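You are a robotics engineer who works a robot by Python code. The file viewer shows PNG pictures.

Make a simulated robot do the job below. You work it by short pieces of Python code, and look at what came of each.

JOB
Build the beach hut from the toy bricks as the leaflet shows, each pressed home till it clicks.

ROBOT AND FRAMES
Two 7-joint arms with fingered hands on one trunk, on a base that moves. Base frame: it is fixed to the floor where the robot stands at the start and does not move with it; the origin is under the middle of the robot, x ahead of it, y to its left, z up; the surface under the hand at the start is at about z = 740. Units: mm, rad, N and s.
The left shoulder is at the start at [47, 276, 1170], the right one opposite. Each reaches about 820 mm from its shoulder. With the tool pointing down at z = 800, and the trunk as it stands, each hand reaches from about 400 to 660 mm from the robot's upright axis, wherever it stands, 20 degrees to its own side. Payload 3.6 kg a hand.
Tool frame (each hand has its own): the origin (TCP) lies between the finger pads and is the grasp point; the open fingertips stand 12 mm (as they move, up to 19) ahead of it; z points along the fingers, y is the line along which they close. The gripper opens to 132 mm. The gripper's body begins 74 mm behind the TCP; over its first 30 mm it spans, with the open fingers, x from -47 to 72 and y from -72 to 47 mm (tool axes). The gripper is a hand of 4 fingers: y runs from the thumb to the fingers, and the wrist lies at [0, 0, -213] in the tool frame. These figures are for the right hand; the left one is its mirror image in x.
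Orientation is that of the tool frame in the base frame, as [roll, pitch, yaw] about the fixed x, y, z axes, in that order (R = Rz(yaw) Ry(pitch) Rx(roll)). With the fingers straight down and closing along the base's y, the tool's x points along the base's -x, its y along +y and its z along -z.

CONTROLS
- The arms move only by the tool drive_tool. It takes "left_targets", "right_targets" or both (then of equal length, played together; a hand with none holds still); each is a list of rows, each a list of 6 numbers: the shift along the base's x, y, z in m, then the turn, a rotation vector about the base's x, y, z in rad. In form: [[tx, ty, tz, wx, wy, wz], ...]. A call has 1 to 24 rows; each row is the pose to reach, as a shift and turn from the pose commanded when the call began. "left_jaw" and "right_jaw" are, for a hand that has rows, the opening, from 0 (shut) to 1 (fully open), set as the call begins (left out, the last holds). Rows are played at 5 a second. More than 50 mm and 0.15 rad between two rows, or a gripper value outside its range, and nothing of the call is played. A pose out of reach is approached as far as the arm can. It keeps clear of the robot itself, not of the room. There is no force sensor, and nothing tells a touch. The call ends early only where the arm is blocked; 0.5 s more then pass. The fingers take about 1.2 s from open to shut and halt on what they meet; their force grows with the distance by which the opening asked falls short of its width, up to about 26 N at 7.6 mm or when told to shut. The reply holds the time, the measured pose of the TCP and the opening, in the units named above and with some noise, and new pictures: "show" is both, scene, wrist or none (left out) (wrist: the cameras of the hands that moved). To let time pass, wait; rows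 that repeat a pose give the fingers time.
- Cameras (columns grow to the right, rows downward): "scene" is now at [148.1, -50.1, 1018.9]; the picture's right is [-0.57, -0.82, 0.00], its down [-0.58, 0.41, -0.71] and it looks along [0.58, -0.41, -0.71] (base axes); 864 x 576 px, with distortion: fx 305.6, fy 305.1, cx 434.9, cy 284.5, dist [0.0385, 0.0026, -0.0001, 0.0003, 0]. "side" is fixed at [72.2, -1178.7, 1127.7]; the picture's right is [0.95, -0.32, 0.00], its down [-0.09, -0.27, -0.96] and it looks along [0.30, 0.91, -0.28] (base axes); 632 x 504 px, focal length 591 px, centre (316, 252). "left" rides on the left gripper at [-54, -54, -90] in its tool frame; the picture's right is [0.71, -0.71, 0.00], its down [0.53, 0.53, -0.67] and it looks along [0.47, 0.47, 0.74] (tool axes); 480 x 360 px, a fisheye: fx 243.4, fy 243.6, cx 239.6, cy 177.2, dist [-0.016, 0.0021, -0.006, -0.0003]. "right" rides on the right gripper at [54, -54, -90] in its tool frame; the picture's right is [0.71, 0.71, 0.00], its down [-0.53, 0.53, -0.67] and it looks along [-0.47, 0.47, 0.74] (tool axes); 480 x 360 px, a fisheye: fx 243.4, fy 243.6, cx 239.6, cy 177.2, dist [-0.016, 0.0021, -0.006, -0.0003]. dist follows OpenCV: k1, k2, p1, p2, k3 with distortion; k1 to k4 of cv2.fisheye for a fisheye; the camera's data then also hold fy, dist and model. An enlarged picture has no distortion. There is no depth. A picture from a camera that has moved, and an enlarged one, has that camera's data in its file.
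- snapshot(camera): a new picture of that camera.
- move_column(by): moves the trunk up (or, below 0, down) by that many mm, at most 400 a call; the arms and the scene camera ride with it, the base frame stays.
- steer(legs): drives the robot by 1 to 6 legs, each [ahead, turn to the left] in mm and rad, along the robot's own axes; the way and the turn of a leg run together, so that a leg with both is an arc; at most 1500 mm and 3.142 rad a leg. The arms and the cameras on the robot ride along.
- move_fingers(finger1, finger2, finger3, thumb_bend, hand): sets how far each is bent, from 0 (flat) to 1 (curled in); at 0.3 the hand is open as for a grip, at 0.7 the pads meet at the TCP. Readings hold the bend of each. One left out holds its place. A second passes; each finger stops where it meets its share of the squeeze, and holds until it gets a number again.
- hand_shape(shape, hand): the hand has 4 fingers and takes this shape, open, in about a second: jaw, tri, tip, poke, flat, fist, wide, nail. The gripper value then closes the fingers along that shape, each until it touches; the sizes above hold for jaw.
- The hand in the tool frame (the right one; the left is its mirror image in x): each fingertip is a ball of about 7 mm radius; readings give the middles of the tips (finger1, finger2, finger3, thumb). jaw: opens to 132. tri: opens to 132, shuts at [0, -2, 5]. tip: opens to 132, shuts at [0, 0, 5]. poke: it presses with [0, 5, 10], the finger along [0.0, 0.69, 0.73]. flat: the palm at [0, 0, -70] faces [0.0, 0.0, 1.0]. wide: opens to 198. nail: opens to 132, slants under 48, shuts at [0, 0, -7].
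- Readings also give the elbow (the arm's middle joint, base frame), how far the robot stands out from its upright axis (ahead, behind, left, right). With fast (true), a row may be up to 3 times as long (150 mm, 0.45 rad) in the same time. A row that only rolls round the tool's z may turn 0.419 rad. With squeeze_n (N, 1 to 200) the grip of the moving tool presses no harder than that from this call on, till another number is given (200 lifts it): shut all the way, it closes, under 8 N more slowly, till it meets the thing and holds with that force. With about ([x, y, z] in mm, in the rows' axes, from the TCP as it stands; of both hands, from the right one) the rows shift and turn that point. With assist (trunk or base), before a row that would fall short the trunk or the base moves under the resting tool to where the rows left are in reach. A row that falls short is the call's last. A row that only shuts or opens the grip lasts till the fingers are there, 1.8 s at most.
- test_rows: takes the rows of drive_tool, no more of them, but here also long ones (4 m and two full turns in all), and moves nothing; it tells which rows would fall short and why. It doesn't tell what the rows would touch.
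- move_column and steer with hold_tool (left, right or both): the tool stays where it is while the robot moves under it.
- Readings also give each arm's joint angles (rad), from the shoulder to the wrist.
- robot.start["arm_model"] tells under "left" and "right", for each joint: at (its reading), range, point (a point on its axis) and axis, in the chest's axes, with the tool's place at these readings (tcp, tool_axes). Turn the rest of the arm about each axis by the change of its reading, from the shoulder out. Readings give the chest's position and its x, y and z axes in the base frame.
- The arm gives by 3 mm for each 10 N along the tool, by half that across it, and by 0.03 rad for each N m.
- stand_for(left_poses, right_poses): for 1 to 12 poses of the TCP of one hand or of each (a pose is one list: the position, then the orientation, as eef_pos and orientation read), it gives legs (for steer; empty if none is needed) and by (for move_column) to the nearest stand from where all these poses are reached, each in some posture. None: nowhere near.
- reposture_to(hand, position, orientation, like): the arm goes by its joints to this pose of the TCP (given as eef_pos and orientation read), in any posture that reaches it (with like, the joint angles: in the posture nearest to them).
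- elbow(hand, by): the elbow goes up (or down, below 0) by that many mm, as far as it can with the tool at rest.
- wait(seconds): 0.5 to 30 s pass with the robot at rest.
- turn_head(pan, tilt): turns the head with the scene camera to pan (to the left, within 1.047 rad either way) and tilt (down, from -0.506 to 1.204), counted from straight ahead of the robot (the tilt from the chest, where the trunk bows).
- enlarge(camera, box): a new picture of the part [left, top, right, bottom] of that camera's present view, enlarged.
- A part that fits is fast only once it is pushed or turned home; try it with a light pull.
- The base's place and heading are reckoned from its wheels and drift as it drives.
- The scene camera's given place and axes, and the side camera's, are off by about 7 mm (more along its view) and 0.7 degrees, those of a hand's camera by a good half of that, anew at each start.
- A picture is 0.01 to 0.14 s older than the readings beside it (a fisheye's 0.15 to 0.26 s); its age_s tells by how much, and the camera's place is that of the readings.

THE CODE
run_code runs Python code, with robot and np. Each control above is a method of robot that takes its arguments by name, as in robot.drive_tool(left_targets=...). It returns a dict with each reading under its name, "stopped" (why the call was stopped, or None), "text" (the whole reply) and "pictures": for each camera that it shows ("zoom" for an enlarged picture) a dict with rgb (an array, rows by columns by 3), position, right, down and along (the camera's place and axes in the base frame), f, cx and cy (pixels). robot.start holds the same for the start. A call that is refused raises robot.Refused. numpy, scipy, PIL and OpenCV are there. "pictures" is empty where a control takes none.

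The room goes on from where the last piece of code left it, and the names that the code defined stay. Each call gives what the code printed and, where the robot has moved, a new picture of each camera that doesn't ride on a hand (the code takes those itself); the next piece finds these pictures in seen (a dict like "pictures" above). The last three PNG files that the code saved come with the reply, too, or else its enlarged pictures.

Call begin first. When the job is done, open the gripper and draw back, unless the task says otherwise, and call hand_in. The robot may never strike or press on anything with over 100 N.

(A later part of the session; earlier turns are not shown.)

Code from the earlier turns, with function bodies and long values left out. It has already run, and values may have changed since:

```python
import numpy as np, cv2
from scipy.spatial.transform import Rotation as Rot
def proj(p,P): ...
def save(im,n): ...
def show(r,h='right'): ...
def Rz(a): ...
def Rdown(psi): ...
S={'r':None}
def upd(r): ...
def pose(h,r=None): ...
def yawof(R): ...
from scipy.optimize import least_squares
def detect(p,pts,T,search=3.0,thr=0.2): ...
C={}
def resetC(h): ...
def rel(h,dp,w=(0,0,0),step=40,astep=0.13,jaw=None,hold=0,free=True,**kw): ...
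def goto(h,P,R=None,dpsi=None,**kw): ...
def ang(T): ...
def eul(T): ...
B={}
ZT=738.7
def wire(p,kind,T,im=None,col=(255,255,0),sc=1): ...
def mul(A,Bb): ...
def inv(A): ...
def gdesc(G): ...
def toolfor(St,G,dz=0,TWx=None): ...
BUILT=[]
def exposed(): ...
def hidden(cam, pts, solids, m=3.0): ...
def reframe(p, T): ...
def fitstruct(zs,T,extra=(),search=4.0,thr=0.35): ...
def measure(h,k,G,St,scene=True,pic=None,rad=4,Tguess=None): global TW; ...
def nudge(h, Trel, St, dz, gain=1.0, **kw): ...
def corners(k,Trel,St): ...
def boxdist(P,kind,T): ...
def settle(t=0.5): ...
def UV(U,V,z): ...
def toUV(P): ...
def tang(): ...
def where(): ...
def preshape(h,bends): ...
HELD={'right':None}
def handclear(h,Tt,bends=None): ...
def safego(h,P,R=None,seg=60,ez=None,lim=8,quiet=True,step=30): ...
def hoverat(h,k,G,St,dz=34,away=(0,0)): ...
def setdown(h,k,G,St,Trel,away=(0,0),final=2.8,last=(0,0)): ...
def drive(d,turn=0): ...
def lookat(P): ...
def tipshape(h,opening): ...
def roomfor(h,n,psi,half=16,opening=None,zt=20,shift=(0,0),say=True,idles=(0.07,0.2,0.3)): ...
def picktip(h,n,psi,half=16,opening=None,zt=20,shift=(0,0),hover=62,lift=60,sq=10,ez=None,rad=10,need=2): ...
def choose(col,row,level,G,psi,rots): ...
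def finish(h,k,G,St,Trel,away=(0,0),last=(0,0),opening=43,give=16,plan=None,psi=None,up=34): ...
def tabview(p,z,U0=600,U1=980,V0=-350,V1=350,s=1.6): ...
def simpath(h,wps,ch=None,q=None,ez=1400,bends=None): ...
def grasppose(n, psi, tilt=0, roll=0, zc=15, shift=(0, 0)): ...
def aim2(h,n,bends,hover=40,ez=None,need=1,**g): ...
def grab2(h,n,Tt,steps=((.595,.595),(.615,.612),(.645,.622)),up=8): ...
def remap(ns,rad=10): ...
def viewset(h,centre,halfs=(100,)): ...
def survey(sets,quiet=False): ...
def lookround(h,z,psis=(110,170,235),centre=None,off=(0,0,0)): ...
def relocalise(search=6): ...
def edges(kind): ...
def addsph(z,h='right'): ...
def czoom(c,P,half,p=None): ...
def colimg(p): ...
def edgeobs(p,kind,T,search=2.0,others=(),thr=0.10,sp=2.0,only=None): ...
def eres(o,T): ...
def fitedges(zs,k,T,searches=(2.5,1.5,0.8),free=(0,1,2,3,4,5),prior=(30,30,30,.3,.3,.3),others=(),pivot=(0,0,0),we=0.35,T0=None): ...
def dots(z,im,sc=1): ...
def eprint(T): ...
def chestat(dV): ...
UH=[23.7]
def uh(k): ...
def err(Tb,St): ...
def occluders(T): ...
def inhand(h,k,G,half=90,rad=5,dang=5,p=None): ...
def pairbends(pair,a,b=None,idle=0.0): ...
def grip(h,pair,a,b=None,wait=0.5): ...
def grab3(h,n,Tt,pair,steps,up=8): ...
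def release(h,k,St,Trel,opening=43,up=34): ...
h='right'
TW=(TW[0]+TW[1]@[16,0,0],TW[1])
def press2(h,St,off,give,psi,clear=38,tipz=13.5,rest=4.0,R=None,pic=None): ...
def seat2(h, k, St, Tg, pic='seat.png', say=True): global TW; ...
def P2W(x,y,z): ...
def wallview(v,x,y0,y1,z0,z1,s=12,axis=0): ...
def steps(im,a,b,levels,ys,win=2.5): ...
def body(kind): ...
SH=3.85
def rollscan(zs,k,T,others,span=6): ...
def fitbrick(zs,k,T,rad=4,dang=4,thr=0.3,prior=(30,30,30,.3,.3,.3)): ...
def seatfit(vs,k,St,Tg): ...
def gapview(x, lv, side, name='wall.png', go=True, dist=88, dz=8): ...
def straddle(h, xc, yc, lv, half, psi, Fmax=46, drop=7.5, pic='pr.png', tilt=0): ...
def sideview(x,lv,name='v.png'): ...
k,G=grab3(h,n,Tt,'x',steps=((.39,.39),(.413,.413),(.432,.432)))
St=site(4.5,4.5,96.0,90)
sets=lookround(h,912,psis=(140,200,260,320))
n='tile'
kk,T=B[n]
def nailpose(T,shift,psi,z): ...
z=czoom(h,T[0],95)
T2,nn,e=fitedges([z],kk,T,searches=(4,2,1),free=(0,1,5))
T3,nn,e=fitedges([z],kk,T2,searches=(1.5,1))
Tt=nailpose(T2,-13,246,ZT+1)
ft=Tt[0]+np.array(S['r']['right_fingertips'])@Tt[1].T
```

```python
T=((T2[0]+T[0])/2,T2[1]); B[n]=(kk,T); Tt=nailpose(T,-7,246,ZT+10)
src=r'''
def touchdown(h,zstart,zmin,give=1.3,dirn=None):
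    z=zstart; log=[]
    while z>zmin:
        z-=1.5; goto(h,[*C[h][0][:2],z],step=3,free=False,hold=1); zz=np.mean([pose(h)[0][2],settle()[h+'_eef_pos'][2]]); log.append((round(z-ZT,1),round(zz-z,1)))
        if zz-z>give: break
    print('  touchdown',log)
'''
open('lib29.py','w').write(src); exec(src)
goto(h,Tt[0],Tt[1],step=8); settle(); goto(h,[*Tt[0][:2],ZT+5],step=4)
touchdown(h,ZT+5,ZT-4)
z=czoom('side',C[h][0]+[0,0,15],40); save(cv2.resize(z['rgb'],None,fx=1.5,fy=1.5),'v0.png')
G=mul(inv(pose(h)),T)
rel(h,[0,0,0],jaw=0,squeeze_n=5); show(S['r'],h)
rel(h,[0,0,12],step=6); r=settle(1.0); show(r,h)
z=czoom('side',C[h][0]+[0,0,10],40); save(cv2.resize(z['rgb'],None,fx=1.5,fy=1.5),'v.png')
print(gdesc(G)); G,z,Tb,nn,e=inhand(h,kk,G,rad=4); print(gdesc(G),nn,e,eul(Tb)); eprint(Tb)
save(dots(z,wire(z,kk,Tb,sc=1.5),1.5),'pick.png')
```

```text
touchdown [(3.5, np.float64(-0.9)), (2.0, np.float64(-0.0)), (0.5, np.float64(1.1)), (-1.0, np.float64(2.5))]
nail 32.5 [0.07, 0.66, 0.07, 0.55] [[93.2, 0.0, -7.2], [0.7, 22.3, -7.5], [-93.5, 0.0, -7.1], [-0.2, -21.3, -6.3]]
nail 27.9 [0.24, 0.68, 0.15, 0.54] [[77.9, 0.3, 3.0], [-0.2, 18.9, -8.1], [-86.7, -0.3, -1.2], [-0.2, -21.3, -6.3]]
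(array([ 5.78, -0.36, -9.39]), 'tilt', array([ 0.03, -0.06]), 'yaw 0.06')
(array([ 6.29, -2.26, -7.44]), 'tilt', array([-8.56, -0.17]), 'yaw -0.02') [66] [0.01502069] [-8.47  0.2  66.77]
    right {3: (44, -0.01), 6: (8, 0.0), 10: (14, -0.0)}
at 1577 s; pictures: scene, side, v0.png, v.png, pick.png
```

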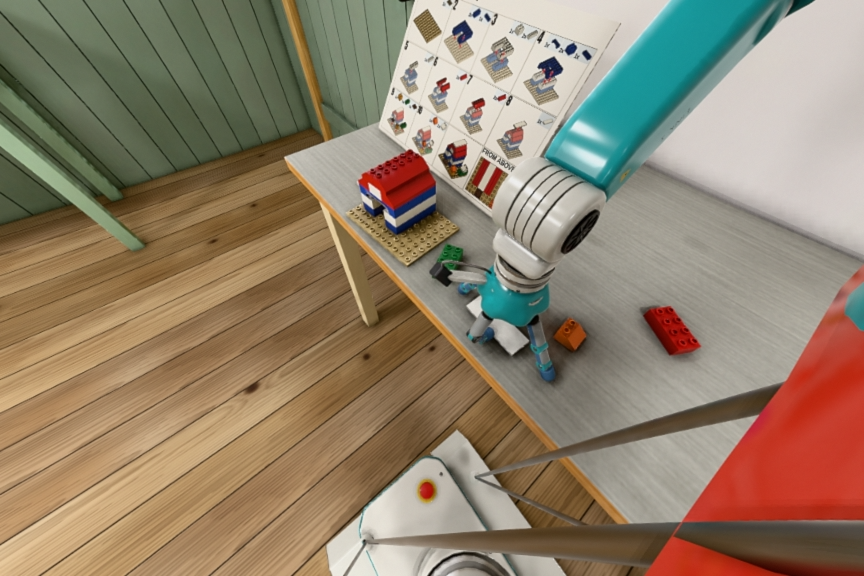

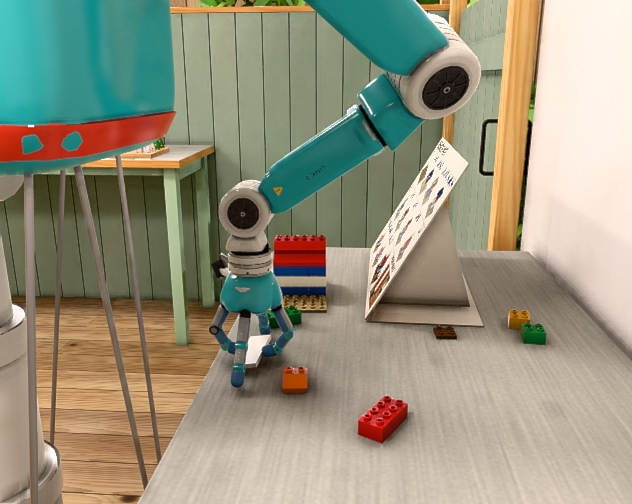

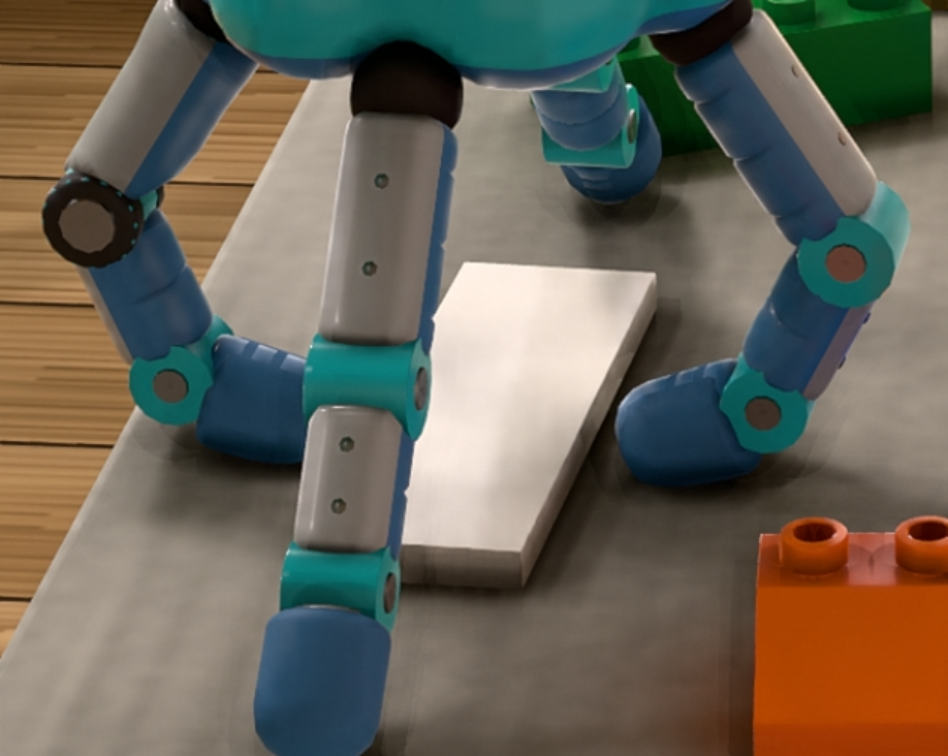

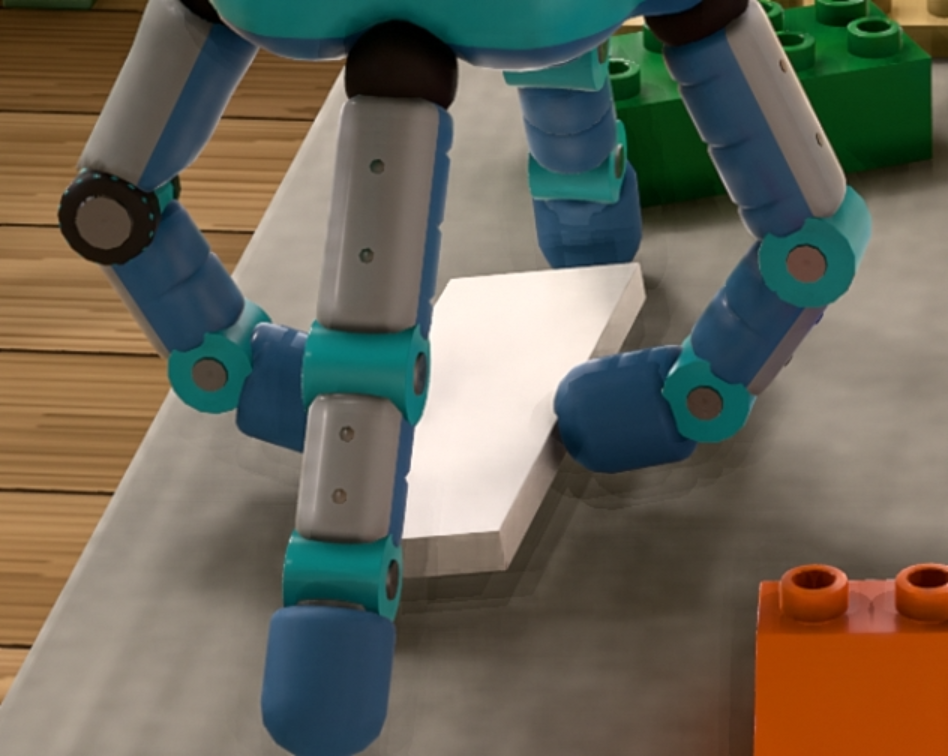

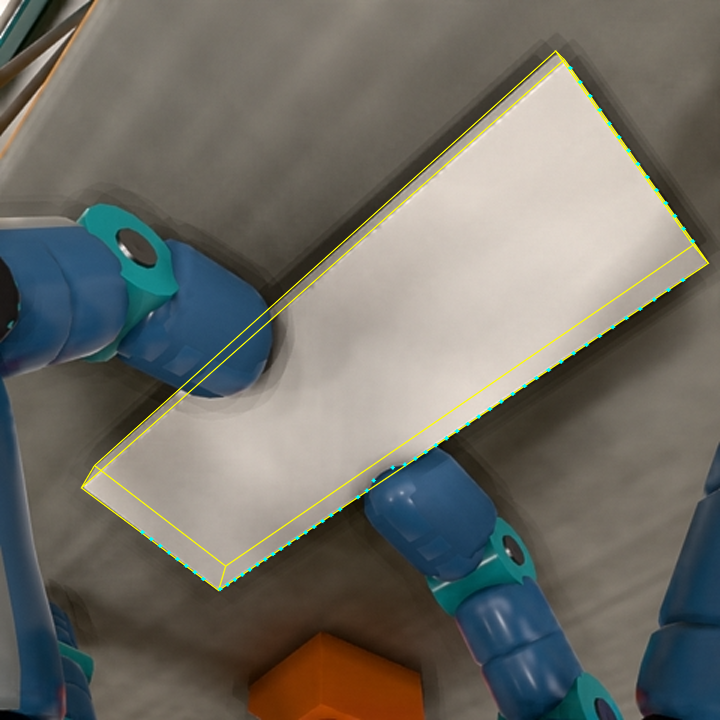

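```python
s=open('lib21.py').read().replace("        if not sil and min(f1,f2)<0.2: continue\n","""        if kind[0]=='t':
            if max(n1[2],n2[2])<0.9 and (max(f1,f2)<0.3 or abs(d[2])>0.9): continue
        elif not sil and min(f1,f2)<0.2: continue
"""); open('lib21.py','w').write(s); exec(s)
def tilenow():
    global G
    G,z,Tb,nn,e=inhand(h,kk,G,rad=2.5); r=S['r']; print(r['time_s'],gdesc(G),nn,e.round(2),'w',r['right_width'],np.array(r['right_fingertips'])[[1,3],1:].ravel()); return z,Tb
z,Tb=tilenow(); settle(4); z,Tb=tilenow(); settle(6); z,Tb=tilenow()
for i in range(2): rel(h,[0,0,6],step=6); rel(h,[0,0,-6],step=6)
settle(); z,Tb=tilenow(); eprint(Tb); print('lowest corner over table',((Tb[0]+body(kk)[0]@Tb[1].T)[:,2].min()-ZT).round(1))
save(dots(z,wire(z,kk,Tb,sc=1.5),1.5),'pick.png')
z=czoom('side',C[h][0]+[0,0,10],40); save(cv2.resize(z['rgb'],None,fx=1.5,fy=1.5),'v.png')
```

```text
1576.7 (array([ 6.23, -3.61, -7.73]), 'tilt', array([-13.13,   0.28]), 'yaw -0.24') [112] [0.06] w 27.9 [ 18.9  -8.1 -21.3  -6.3]
1580.7 (array([ 6.23, -3.61, -7.71]), 'tilt', array([-13.16,   0.26]), 'yaw -0.23') [112] [0.06] w 27.9 [ 18.9  -8.1 -21.3  -6.3]
1586.7 (array([ 6.23, -3.61, -7.71]), 'tilt', array([-13.16,   0.27]), 'yaw -0.23') [113] [0.06] w 27.9 [ 18.9  -8.1 -21.3  -6.3]
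1589.5 (array([ 6.23, -3.61, -7.69]), 'tilt', array([-13.16,   0.26]), 'yaw -0.23') [112] [0.06] w 27.9 [ 18.9  -8.1 -21.3  -6.3]
    right {2: (39, 0.02), 3: (45, -0.01), 6: (14, 0.2), 10: (14, -0.02)}
lowest corner over table 5.4
at 1590 s; pictures: scene, side, pick.png, v.png
```

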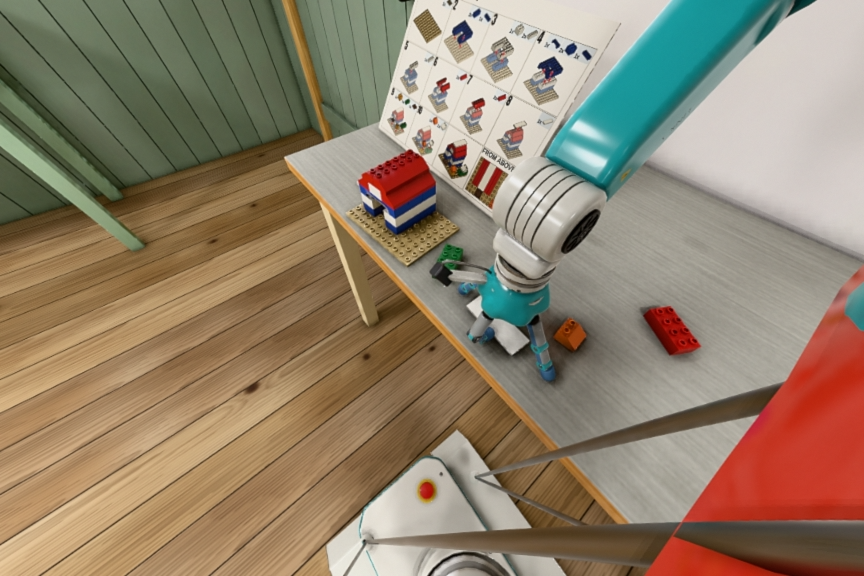

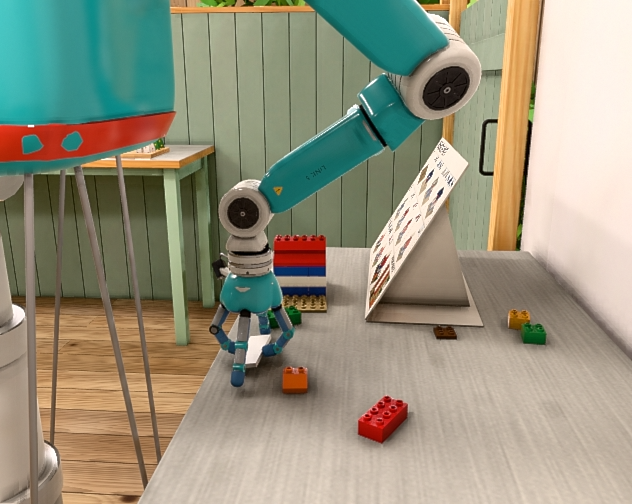

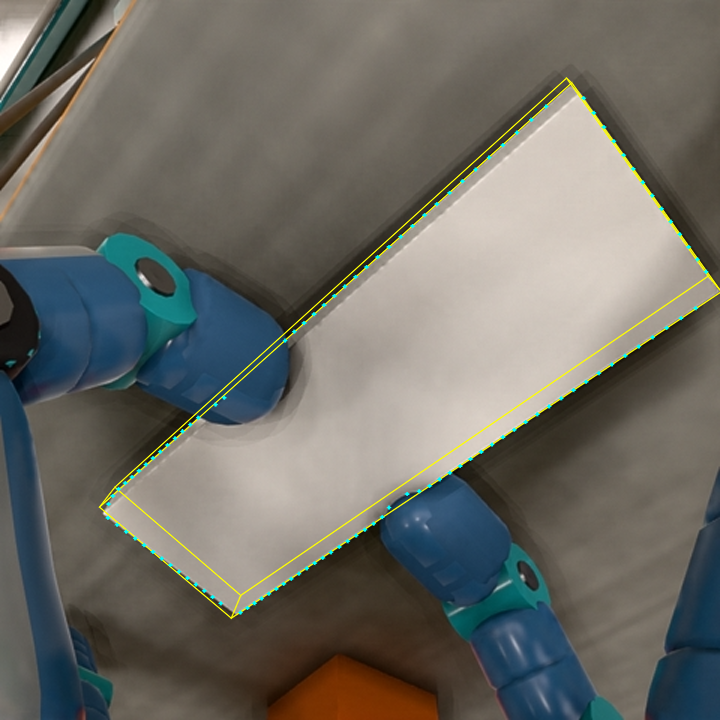

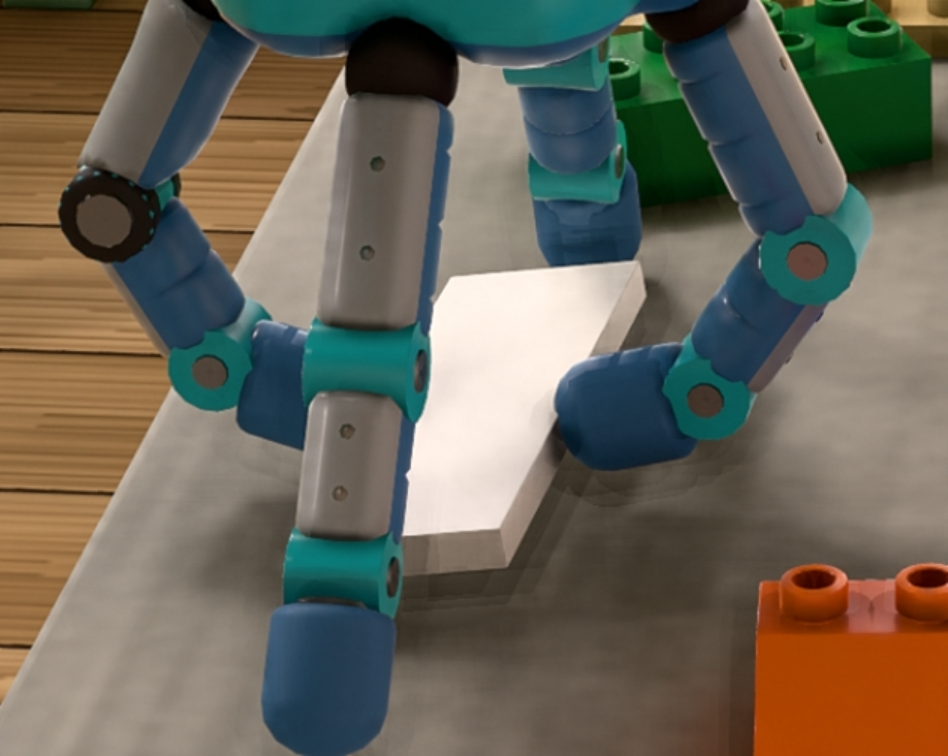

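```python
s=open('lib21.py').read()
s=s.replace("ii=np.arange(len(j)); ok=(j>0)","ii=np.arange(len(j))\n    if kind[0]=='t':\n        sg=np.sign(((uv-proj(p,T[0]+T[1]@[0,0,-SH]))*nr).sum(1)); top=np.abs(P[:,2]+SH)<0.3\n        for i in np.where(top)[0]:\n            pk=[m for m in range(1,len(a)-1) if g[i,m]>=g[i,m-1] and g[i,m]>g[i,m+1] and g[i,m]>max(0.16,0.2*g[i].max())]\n            if pk: j[i]=pk[0] if sg[i]>0 else pk[-1]\n    ok=(j>0)")
open('lib21.py','w').write(s); exec(s)
z,Tb=tilenow(); eprint(Tb); z,Tb=tilenow(); eprint(Tb)
save(dots(z,wire(z,kk,Tb,sc=1.5),1.5),'pick.png')
k=kk; HELD[h]=(k,G); del B[n]
St=choose(3.5,4.5,102.4,G,164,(90,270)); Tt=toolfor(St,G,36); print(yawof(Tt[1]),Tt[1][:,2])
```

```text
1589.5 (array([ 6.34, -2.09, -6.95]), 'tilt', array([-9.29, -0.67]), 'yaw 0.38') [113] [0.05] w 27.9 [ 18.9  -8.1 -21.3  -6.3]
    right {2: (41, 0.0), 3: (44, -0.0), 6: (14, 0.01), 10: (14, -0.01)}
1589.5 (array([ 6.34, -2.11, -6.93]), 'tilt', array([-9.41, -0.73]), 'yaw 0.42') [113] [0.06] w 27.9 [ 18.9  -8.1 -21.3  -6.3]
    right {2: (41, 0.01), 3: (44, -0.01), 6: (14, 0.02), 10: (14, -0.01)}
164.63099848962116 [ 0.05581566  0.15505011 -0.98632858]
at 1590 s; pictures: pick.png
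```

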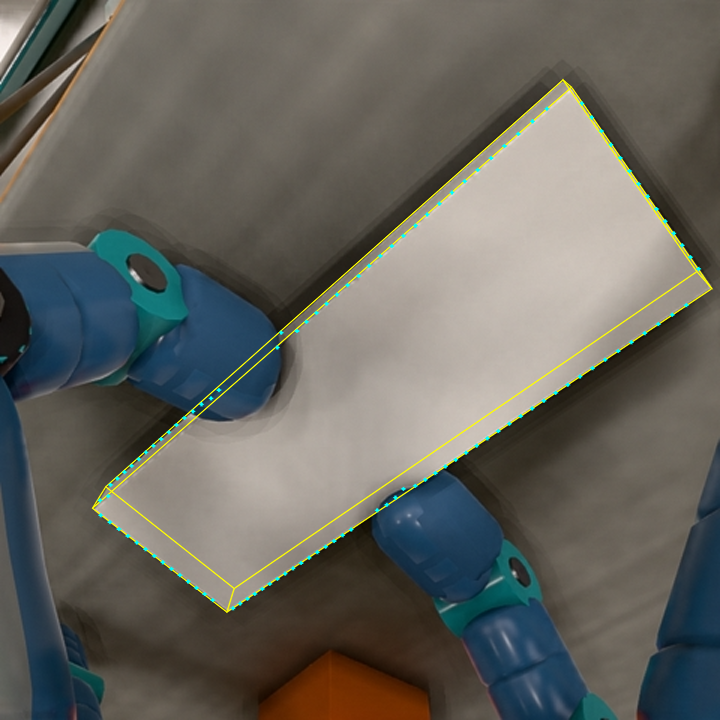

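```python
s=open('lib21.py').read()
s=s.replace("    P=np.concatenate([s[1] for s in sp]); r=np.concatenate([s[2] for s in sp])\n","""    if S['r'][h+'_shape']=='nail':
        ft=np.array(S['r'][h+'_fingertips'])
        for i,sg in((1,1),(3,-1)): sp[i]=('n',ft[i]+np.array([[0,0,0],[0,7,-2],[0,16,-5],[0,23,-16],[0,30,-29],[0,25,-45],[0,20,-60]])*[1,sg,1],np.array([7.5,8.5,8,8,10,9,9]))
    P=np.concatenate([s[1] for s in sp]); r=np.concatenate([s[2] for s in sp])
""")
open('lib21.py','w').write(s); exec(s)
safego(h,C[h][0]+[0,0,60],step=8); z,Tb=tilenow()
safego(h,UV(400,-220,880),Rdown(200),step=15); safego(h,UV(410,-120,905),Tt[1],step=15); z,Tb=tilenow()
drive(130); safego(h,UV(412,-10,905),step=15); drive(80); lookat(UV(430,-60,790)); relocalise(); z,Tb=tilenow()
Tt=toolfor(St,G,26); safego(h,Tt[0],Tt[1],step=10); settle()
Trel,G=measure(h,k,G,St,pic='place.png',rad=3); eprint(Trel); print(gdesc(G))
z=czoom('side',P2W(-24,16,110),45); save(wire(z,k,mul(TW,Trel),sc=1.5),'v.png')
```

```text
at [ 377. -300.  810.] elbow z 1179.1 arm 159 hand (161, 'f1-leaflet') q [ 0.92  0.94 -1.8   2.13 -2.38  1.07  0.08]
1591.5 (array([ 6.11, -3.48, -8.42]), 'tilt', array([-10.16,   1.44]), 'yaw -1.21') [100] [0.06] w 27.9 [ 18.9  -8.1 -21.3  -6.3]
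  at [ 400. -220.  880.] elbow z 1221.5 arm 175 hand (125, 'f1-leaflet') q [ 1.    1.08 -1.54  2.09 -2.04  1.16  0.58]
  at [ 410. -120.  905.] elbow z 1221.2 arm 186 hand (113, 'f1-leaflet') q [ 1.    1.04 -1.39  1.9  -2.06  1.16  1.04]
1596.5 (array([ 6.11, -3.57, -7.68]), 'tilt', array([-12.34,   0.49]), 'yaw -0.39') [97] [0.05] w 27.9 [ 18.9  -8.1 -21.3  -6.3]
base UV [ 134. -414.] heading 88.0
[ 411. -122.  904.] elbow [ 673. -232. 1214.] 140
  at [412. -10. 905.] elbow z 1219.3 arm 137 hand (113, 'f1-leaflet') q [ 0.98  1.06 -1.39  1.97 -2.09  1.18  1.09]
base UV [ 131. -332.] heading 88.0
[413. -12. 904.] elbow [ 670. -137. 1215.] 126
  drift at plate [0.7 0.6 0. ] 0.04 53 0.04 z 749.7
base UV [ 130. -333.] heading 87.9
1605.4 (array([ 6.19, -3.71, -7.8 ]), 'tilt', array([-12.08,   0.49]), 'yaw -0.42') [98] [0.08] w 27.9 [ 18.9  -8.1 -21.3  -6.3]
  at [404.  -9. 870.] elbow z 1187.8 arm 100 hand (101, 'f1-leaflet') q [ 0.79  1.09 -1.42  2.19 -2.41  1.18  1.32]
  off [ 3.24 -1.81 24.9 ] deg [-1.2   3.13 -0.04] | hand 10/0.03 scene 39/0.04 brick [78, 77] 0.12
    right {2: (23, 1.21), 3: (34, -0.01), 6: (14, 0.02), 10: (7, -0.12)}
    scene {0: (29, 0.01), 2: (7, -0.16), 3: (26, -0.09), 4: (9, -0.36), 6: (6, 0.13)}
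(array([ 6.43, -2.13, -6.76]), 'tilt', array([-9.18, -0.88]), 'yaw 0.07')
at 1607 s; pictures: scene, side, place.png, v.png
```

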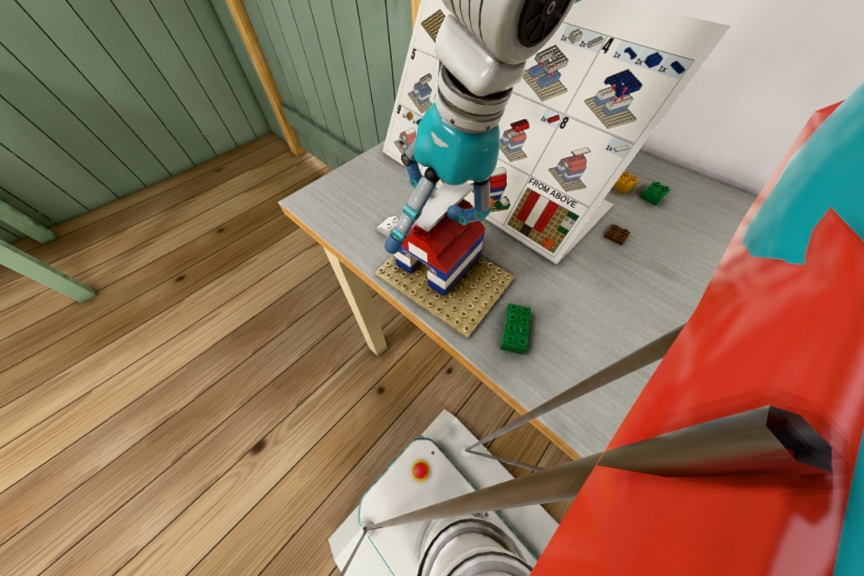

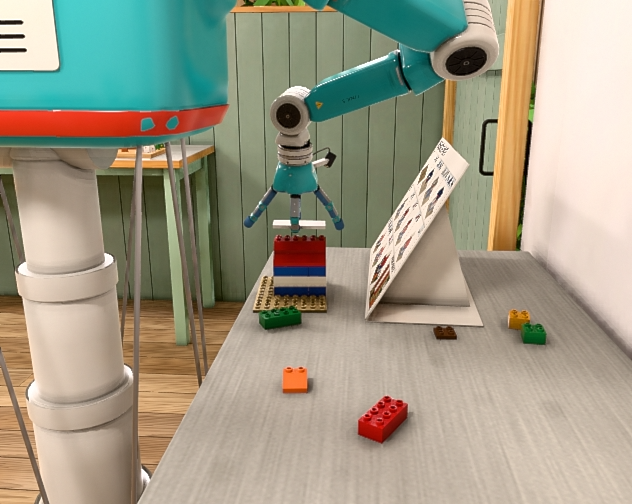

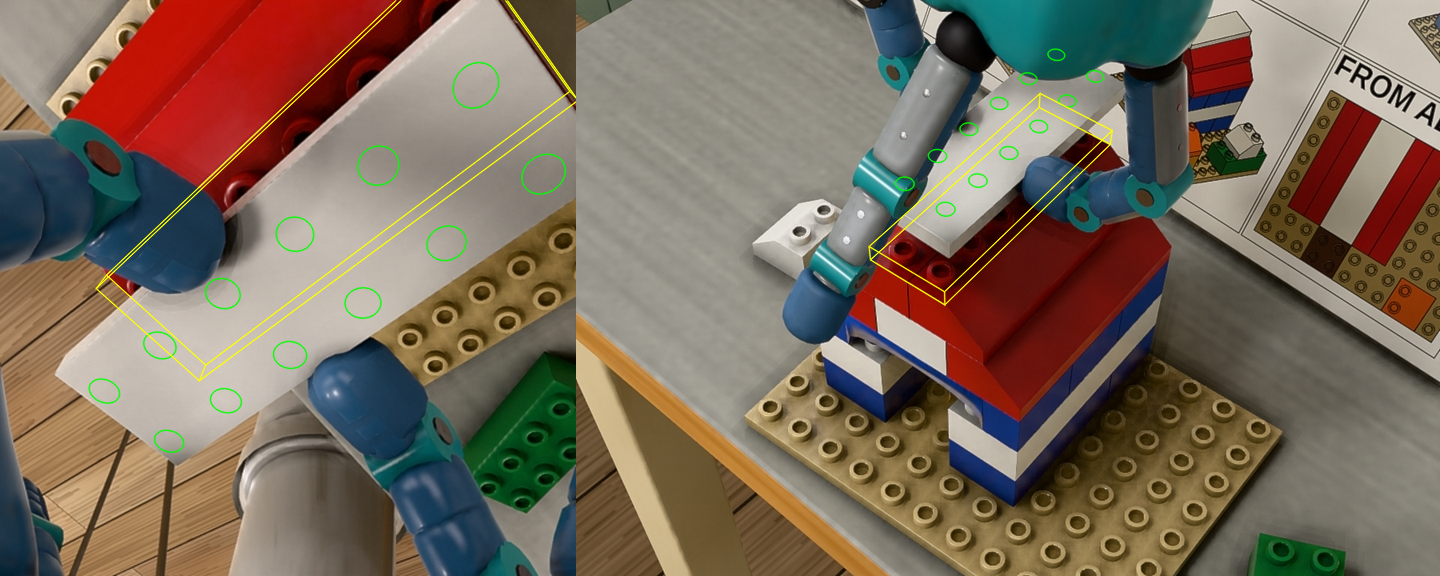

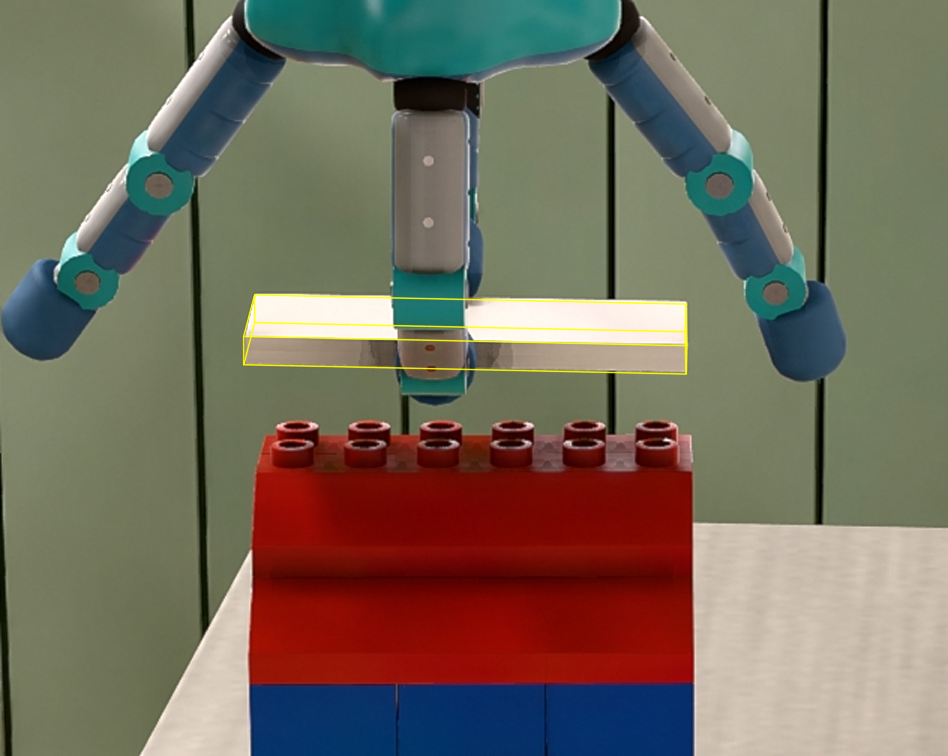

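```python
Gt=G
def tshow(name='v.png'):
    z=czoom('side',P2W(-24,16,100),36); a=wire(z,k,mul(TW,Trel),sc=1.5); a=wire(z,'s6',mul(TW,BUILT[-1][1]),a,col=(0,255,255),sc=1.5); save(a,name)
nudge(h,Trel,St,14); Trel,G=measure(h,k,Gt,St,rad=2); eprint(Trel); print(gdesc(G))
nudge(h,Trel,St,9); Trel,G=measure(h,k,Gt,St,rad=2,pic='place.png'); eprint(Trel); print(gdesc(G)); tshow()
```

```text
off [-1.16 -0.63 14.2 ] deg [ 0.18 -0.42 -0.28] | hand 10/0.02 scene 37/0.03 brick [89, 73] 0.08
    right {2: (31, 1.03), 3: (35, -0.06), 6: (14, -0.02), 10: (9, 0.06)}
    scene {0: (25, 0.03), 2: (5, 0.12), 3: (29, -0.08), 4: (10, 0.08), 6: (4, -0.22)}
(array([ 6.25, -2.43, -6.92]), 'tilt', array([-9.49, -0.41]), 'yaw 0.06')
  off [0.17 0.39 8.49] deg [-0.35  1.01 -0.25] | hand 10/0.03 scene 39/0.03 brick [66, 73] 0.05
    right {2: (9, 1.38), 3: (34, 0.0), 6: (14, -0.0), 10: (9, -0.08)}
    scene {0: (26, -0.01), 2: (4, -0.08), 3: (29, -0.02), 4: (9, -0.15), 6: (5, -0.04)}
(array([ 6.39, -1.96, -6.8 ]), 'tilt', array([-8.33, -0.76]), 'yaw 0.12')
at 1609 s; pictures: scene, side, place.png, v.png
```

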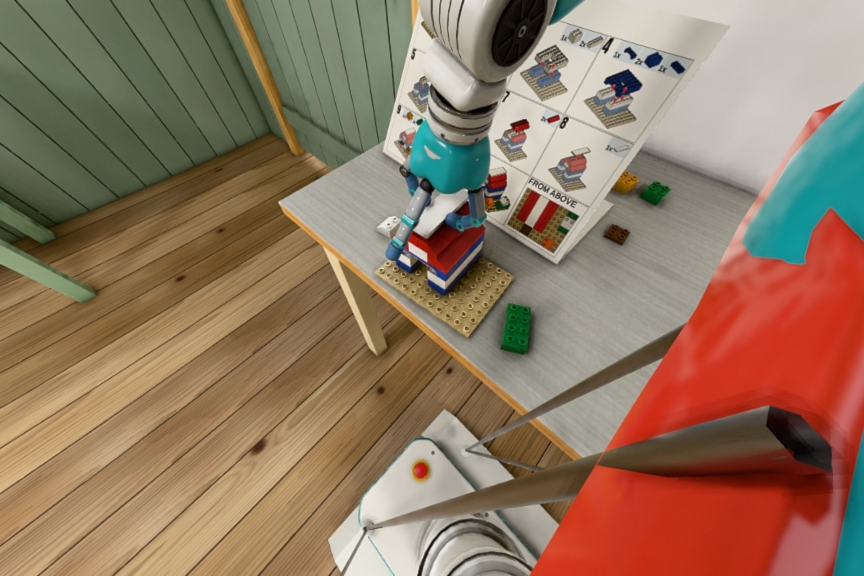

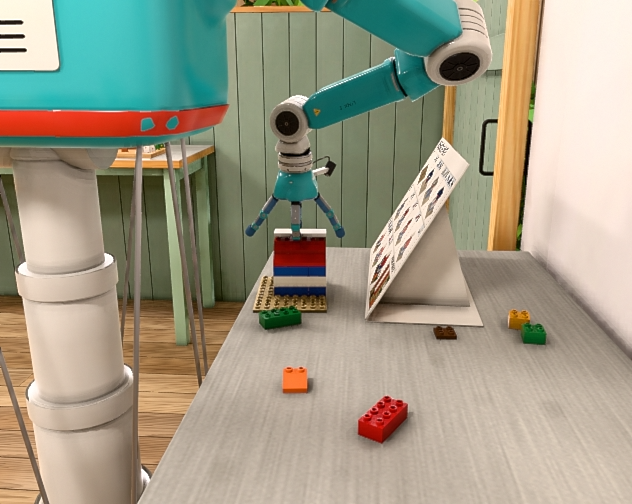

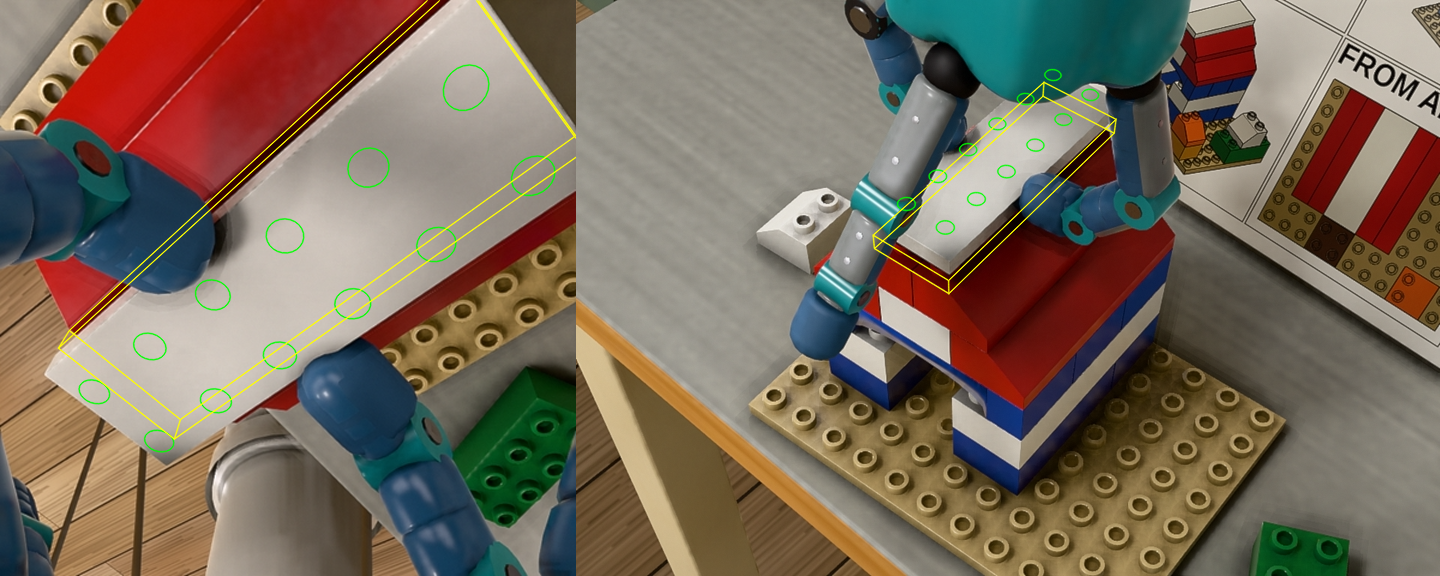

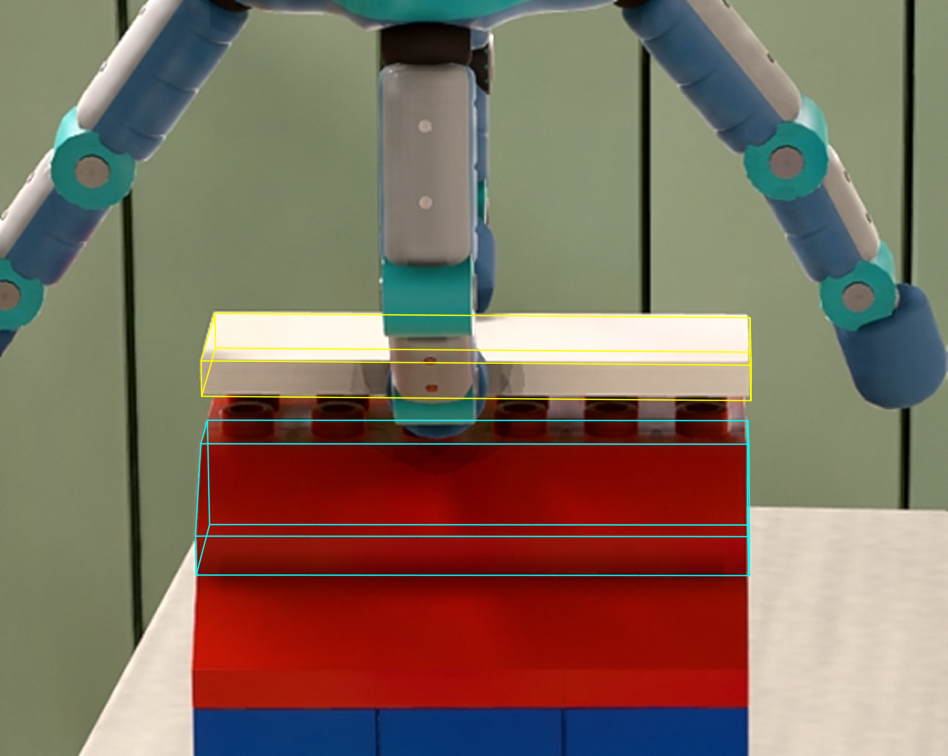

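```python
def tnudge(dz,gain=0.6,**kw):
    d,w=err(Trel,St); Rm=Rot.from_rotvec(np.radians(w)*gain).as_matrix()@St[1]
    nudge(h,(Trel[0]-np.r_[d[:2]*(1-gain),0],Rm),St,dz,**kw)
tnudge(6.3); Trel,G=measure(h,k,Gt,St,rad=2)
tnudge(3.0,0.5,free=False,step=3); Trel,G=measure(h,k,Gt,St,rad=2,pic='place.png'); eprint(Trel); print(gdesc(G),corners(k,Trel,St)); tshow(); show(S['r'],h)
```

```text
off [-1.81  1.    4.95] deg [0.2  0.66 0.14] | hand 4/0.01 scene 37/0.03 brick [70] 0.03
  off [-1.74  1.79  3.87] deg [0.04 0.69 0.25] | hand 0/9.00 scene 37/0.03 brick [72] 0.03
    scene {0: (27, -0.0), 2: (4, 0.0), 3: (29, 0.01), 4: (9, 0.0), 6: (3, -0.19)}
(array([ 6.43, -2.13, -6.76]), 'tilt', array([-9.18, -0.88]), 'yaw 0.07') {'RF': 3.74, 'LF': 3.94, 'RB': 3.8, 'LB': 3.99}
nail 27.9 [0.24, 0.68, 0.15, 0.54] [[79.5, -0.5, 2.8], [-0.2, 18.9, -8.1], [-86.1, 0.0, -1.6], [-0.2, -21.3, -6.3]]
at 1611 s; pictures: scene, side, place.png, v.png
```

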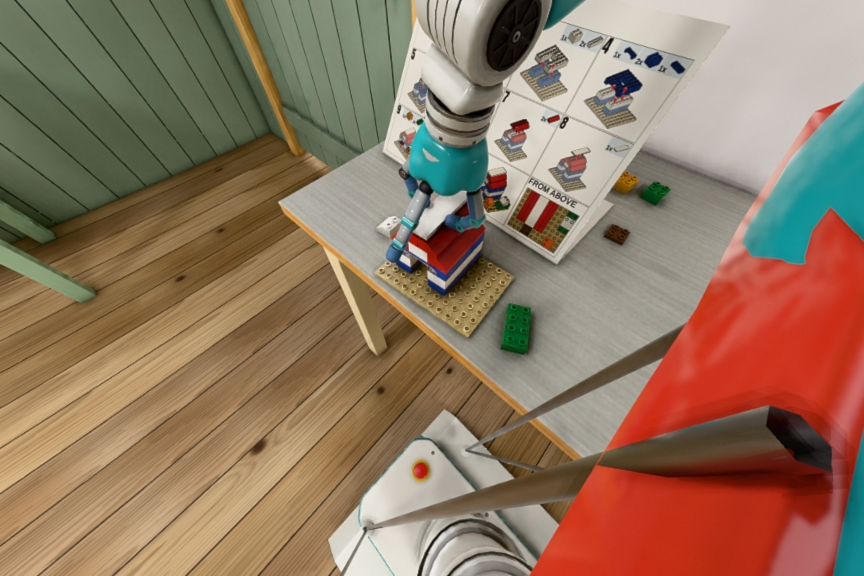

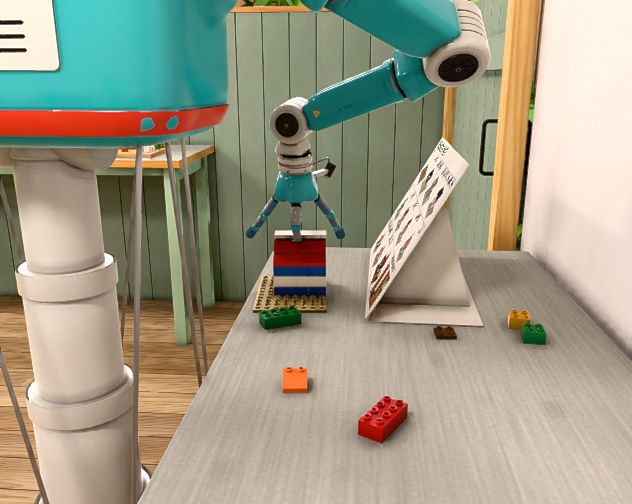

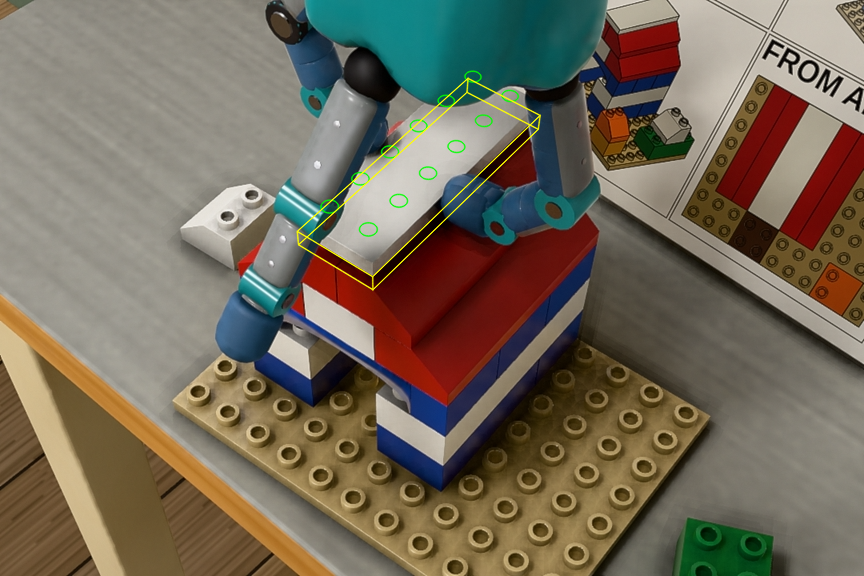

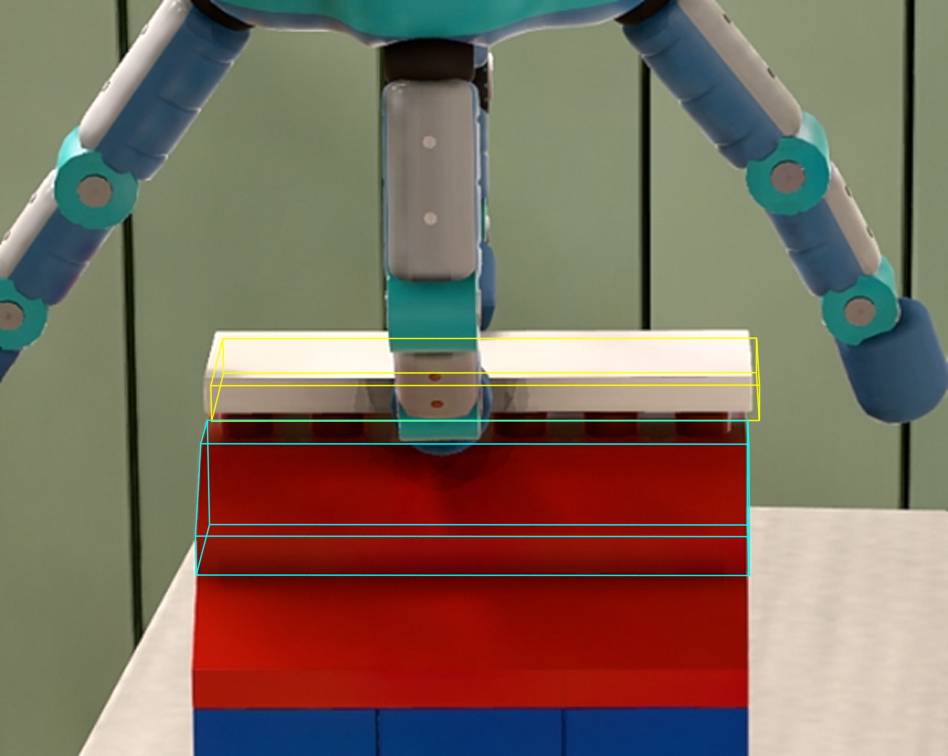

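```python
src=r'''
def register(zs,T,extra=(),prior=(1,1,1,.003,.003,.003),ss=(1.5,0.8),usestuds=True):
    # pose of the plate from the edges of all that is built and from the open studs
    T0=T; x=np.zeros(6); pts=exposed(); pv=np.array([-24,16,70.])
    def at(x):
        R=Rot.from_rotvec(x[3:]).as_matrix()@T0[1]; return (T0[0]+T0[1]@pv+x[:3]-R@pv,R)
    for s_ in ss:
        eo=[]; so=[]
        for z in zs:
            v=reframe(z,T)
            for i,(kk,Tb) in enumerate(BUILT):
                oth=[(a,(b[0]-[0,0,SH-0.5],b[1])) for j,(a,b) in enumerate(BUILT) if j!=i and a[0]!='s']+list(extra)
                o=edgeobs(v,kk,Tb,s_,oth,thr=0.3,sp=3.0)
                if o is None or not len(o['P']): continue
                Pp=Tb[0]+o['P']@Tb[1].T; cam=np.array(v['position']); ok=np.ones(len(Pp),bool)
                for j,(a,b) in enumerate(BUILT):
                    if j!=i and a[0]=='s':
                        for t in np.arange(1.5,60,2.): ok&=boxdist(Pp+t*(cam-Pp)/np.linalg.norm(cam-Pp,axis=1)[:,None],a,b)>0.1
                eo.append({**{q:o[q][ok] for q in('uv','n','ppm','w')},'p':z,'P':Pp[ok]})
            if usestuds and z.get('cam')!='side':
                vis=pts[~hidden(np.array(v['position']),pts,BUILT+list(extra),2.0)]; d=detect(z,vis,T,max(1.2,s_),0.4)
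                if d: so.append((z,vis[[a[0] for a in d]],np.array([a[1] for a in d])))
        x0=x.copy()
        def res(y):
            Tx=at(x0+y); o=[0.35*e['w']*eres(e,Tx) for e in eo if len(e['P'])]
            for z,Q,uv in so:
                W=Tx[0]+Q@Tx[1].T; o.append(((proj(z,W)-uv)*np.linalg.norm(W-z['position'],axis=1)[:,None]/z['f']).ravel())
            return np.concatenate(o+[0.1*(x0+y)/np.array(prior)])
        x=x0+least_squares(res,np.zeros(6),loss='cauchy',f_scale=0.08*s_+0.02,x_scale=[1,1,1,.01,.01,.01]).x; T=at(x)
    e=np.abs(np.concatenate([eres(e,T) for e in eo if len(e['P'])]))
    return T,'%d+%d/%.2f'%(sum(len(q) for _,q,_ in so),len(e),np.median(e))
def tmeasure(h,k,St,Tg,cams=('scene','side','hand'),pic='place.png',ss=(2.0,1.2,0.7)):
    global TW
    Pc=mul(TW,Tg)[0]; vs=[]; info=''; ex=[(k,(Tg[0]-[0,0,SH-0.5],Tg[1]))]
    z=czoom('scene',(TW[0]+Pc)/2,78); Ts,ns,es=fitstruct([z],TW,[(k,Tg)]); TW=(Ts[0]*[1,1,0]+[0,0,TW[0][2]],Rz(ang(Ts)))
    Ts,s_=register([z],Ts,ex); vs.append(reframe(z,Ts)); info+=' scene '+s_
    if 'side' in cams:
        z=czoom('side',Pc-[0,0,15],42); T,s_=register([z],TW,ex,prior=(1,1,1,.001,.001,.001)); vs.append(reframe(z,T)); info+=' side '+s_
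    if 'hand' in cams:
        zs=[czoom(h,Pc-[0,0,5],110)]+viewset(h,Pc)[1:]; T,s_=register(zs,TW,ex,prior=(1.5,1.5,1.5,.01,.01,.01),ss=(2.5,1.5,0.8)); vs.append(reframe(zs[0],T)); info+=' hand '+s_
    T,n,e=fitedges(vs,k,Tg,searches=ss,others=list(BUILT) if k[0]!='t' else (),prior=(10,10,10,.05,.05,.05)); d,w=err(T,St)
    print('  off',d.round(2),'deg',w.round(2),'|',info,'part',n,'%.2f'%np.median(e))
    if pic: save(np.hstack([dots(v,wire(v,k,T,sc=560/v['rgb'].shape[0]),560/v['rgb'].shape[0]) for v in vs]),pic)
    return T
'''
open('lib30.py','w').write(src); exec(src)
Trel=tmeasure(h,k,St,(St[0]+[-0.4,0.6,5.3],St[1])); eprint(Trel)
Trel=tmeasure(h,k,St,Trel,cams=('scene','side'),pic=None); eprint(Trel)
```

```text
off [-0.48  0.78  5.92] deg [-0.03  0.83  0.38] |  scene 43+455/0.11 side 0+171/0.03 hand 6+189/0.07 part [71, 129, 81] 0.08
    scene {0: (26, -0.06), 2: (4, -0.25), 3: (29, -0.1), 4: (9, 0.63), 6: (3, -0.85)}
    side {0: (35, 0.03), 2: (33, -0.02), 3: (33, 0.04), 6: (14, -0.29), 10: (14, 0.18)}
    right {2: (17, 0.06), 3: (36, 0.07), 6: (14, -0.2), 10: (14, 0.13)}
  off [-0.36  0.56  5.93] deg [0.05 0.75 0.29] |  scene 43+454/0.11 side 0+172/0.03 part [71, 130] 0.04
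    scene {0: (26, 0.02), 2: (4, -0.14), 3: (29, -0.0), 4: (9, 0.42), 6: (3, -0.66)}
    side {0: (35, 0.01), 2: (33, 0.01), 3: (34, 0.02), 6: (14, -0.07), 10: (14, 0.4)}
at 1611 s; pictures: none, as the robot has not moved
```

```python
s=open('lib30.py').read().replace('560','470'); open('lib30.py','w').write(s); exec(s)
tnudge(3.1,0.9,free=False,step=3)
Trel=tmeasure(h,k,St,(St[0]+[0,0,3.7],St[1])); eprint(Trel); print(corners(k,Trel,St)); tshow(); show(S['r'],h)
```

```text
off [ 0.35 -0.03  4.15] deg [ 0.14 -0.01  0.05] |  scene 43+458/0.11 side 0+166/0.04 hand 11+167/0.06 part [65, 130, 89] 0.09
    scene {0: (24, -0.07), 2: (4, -0.21), 3: (25, -0.11), 4: (9, 0.54), 6: (3, -0.84)}
    side {0: (35, 0.07), 2: (33, -0.01), 3: (34, 0.02), 6: (14, -0.25), 10: (14, 0.09)}
    right {2: (25, -0.03), 3: (36, 0.1), 6: (14, -0.1), 10: (14, 0.15)}
{'RF': 4.06, 'LF': 4.05, 'RB': 4.25, 'LB': 4.25}
nail 28.0 [0.24, 0.68, 0.15, 0.54] [[79.5, -0.5, 2.8], [-0.2, 18.9, -8.1], [-86.1, 0.0, -1.6], [-0.2, -21.3, -6.3]]
at 1612 s; pictures: scene, side, place.png, v.png
```

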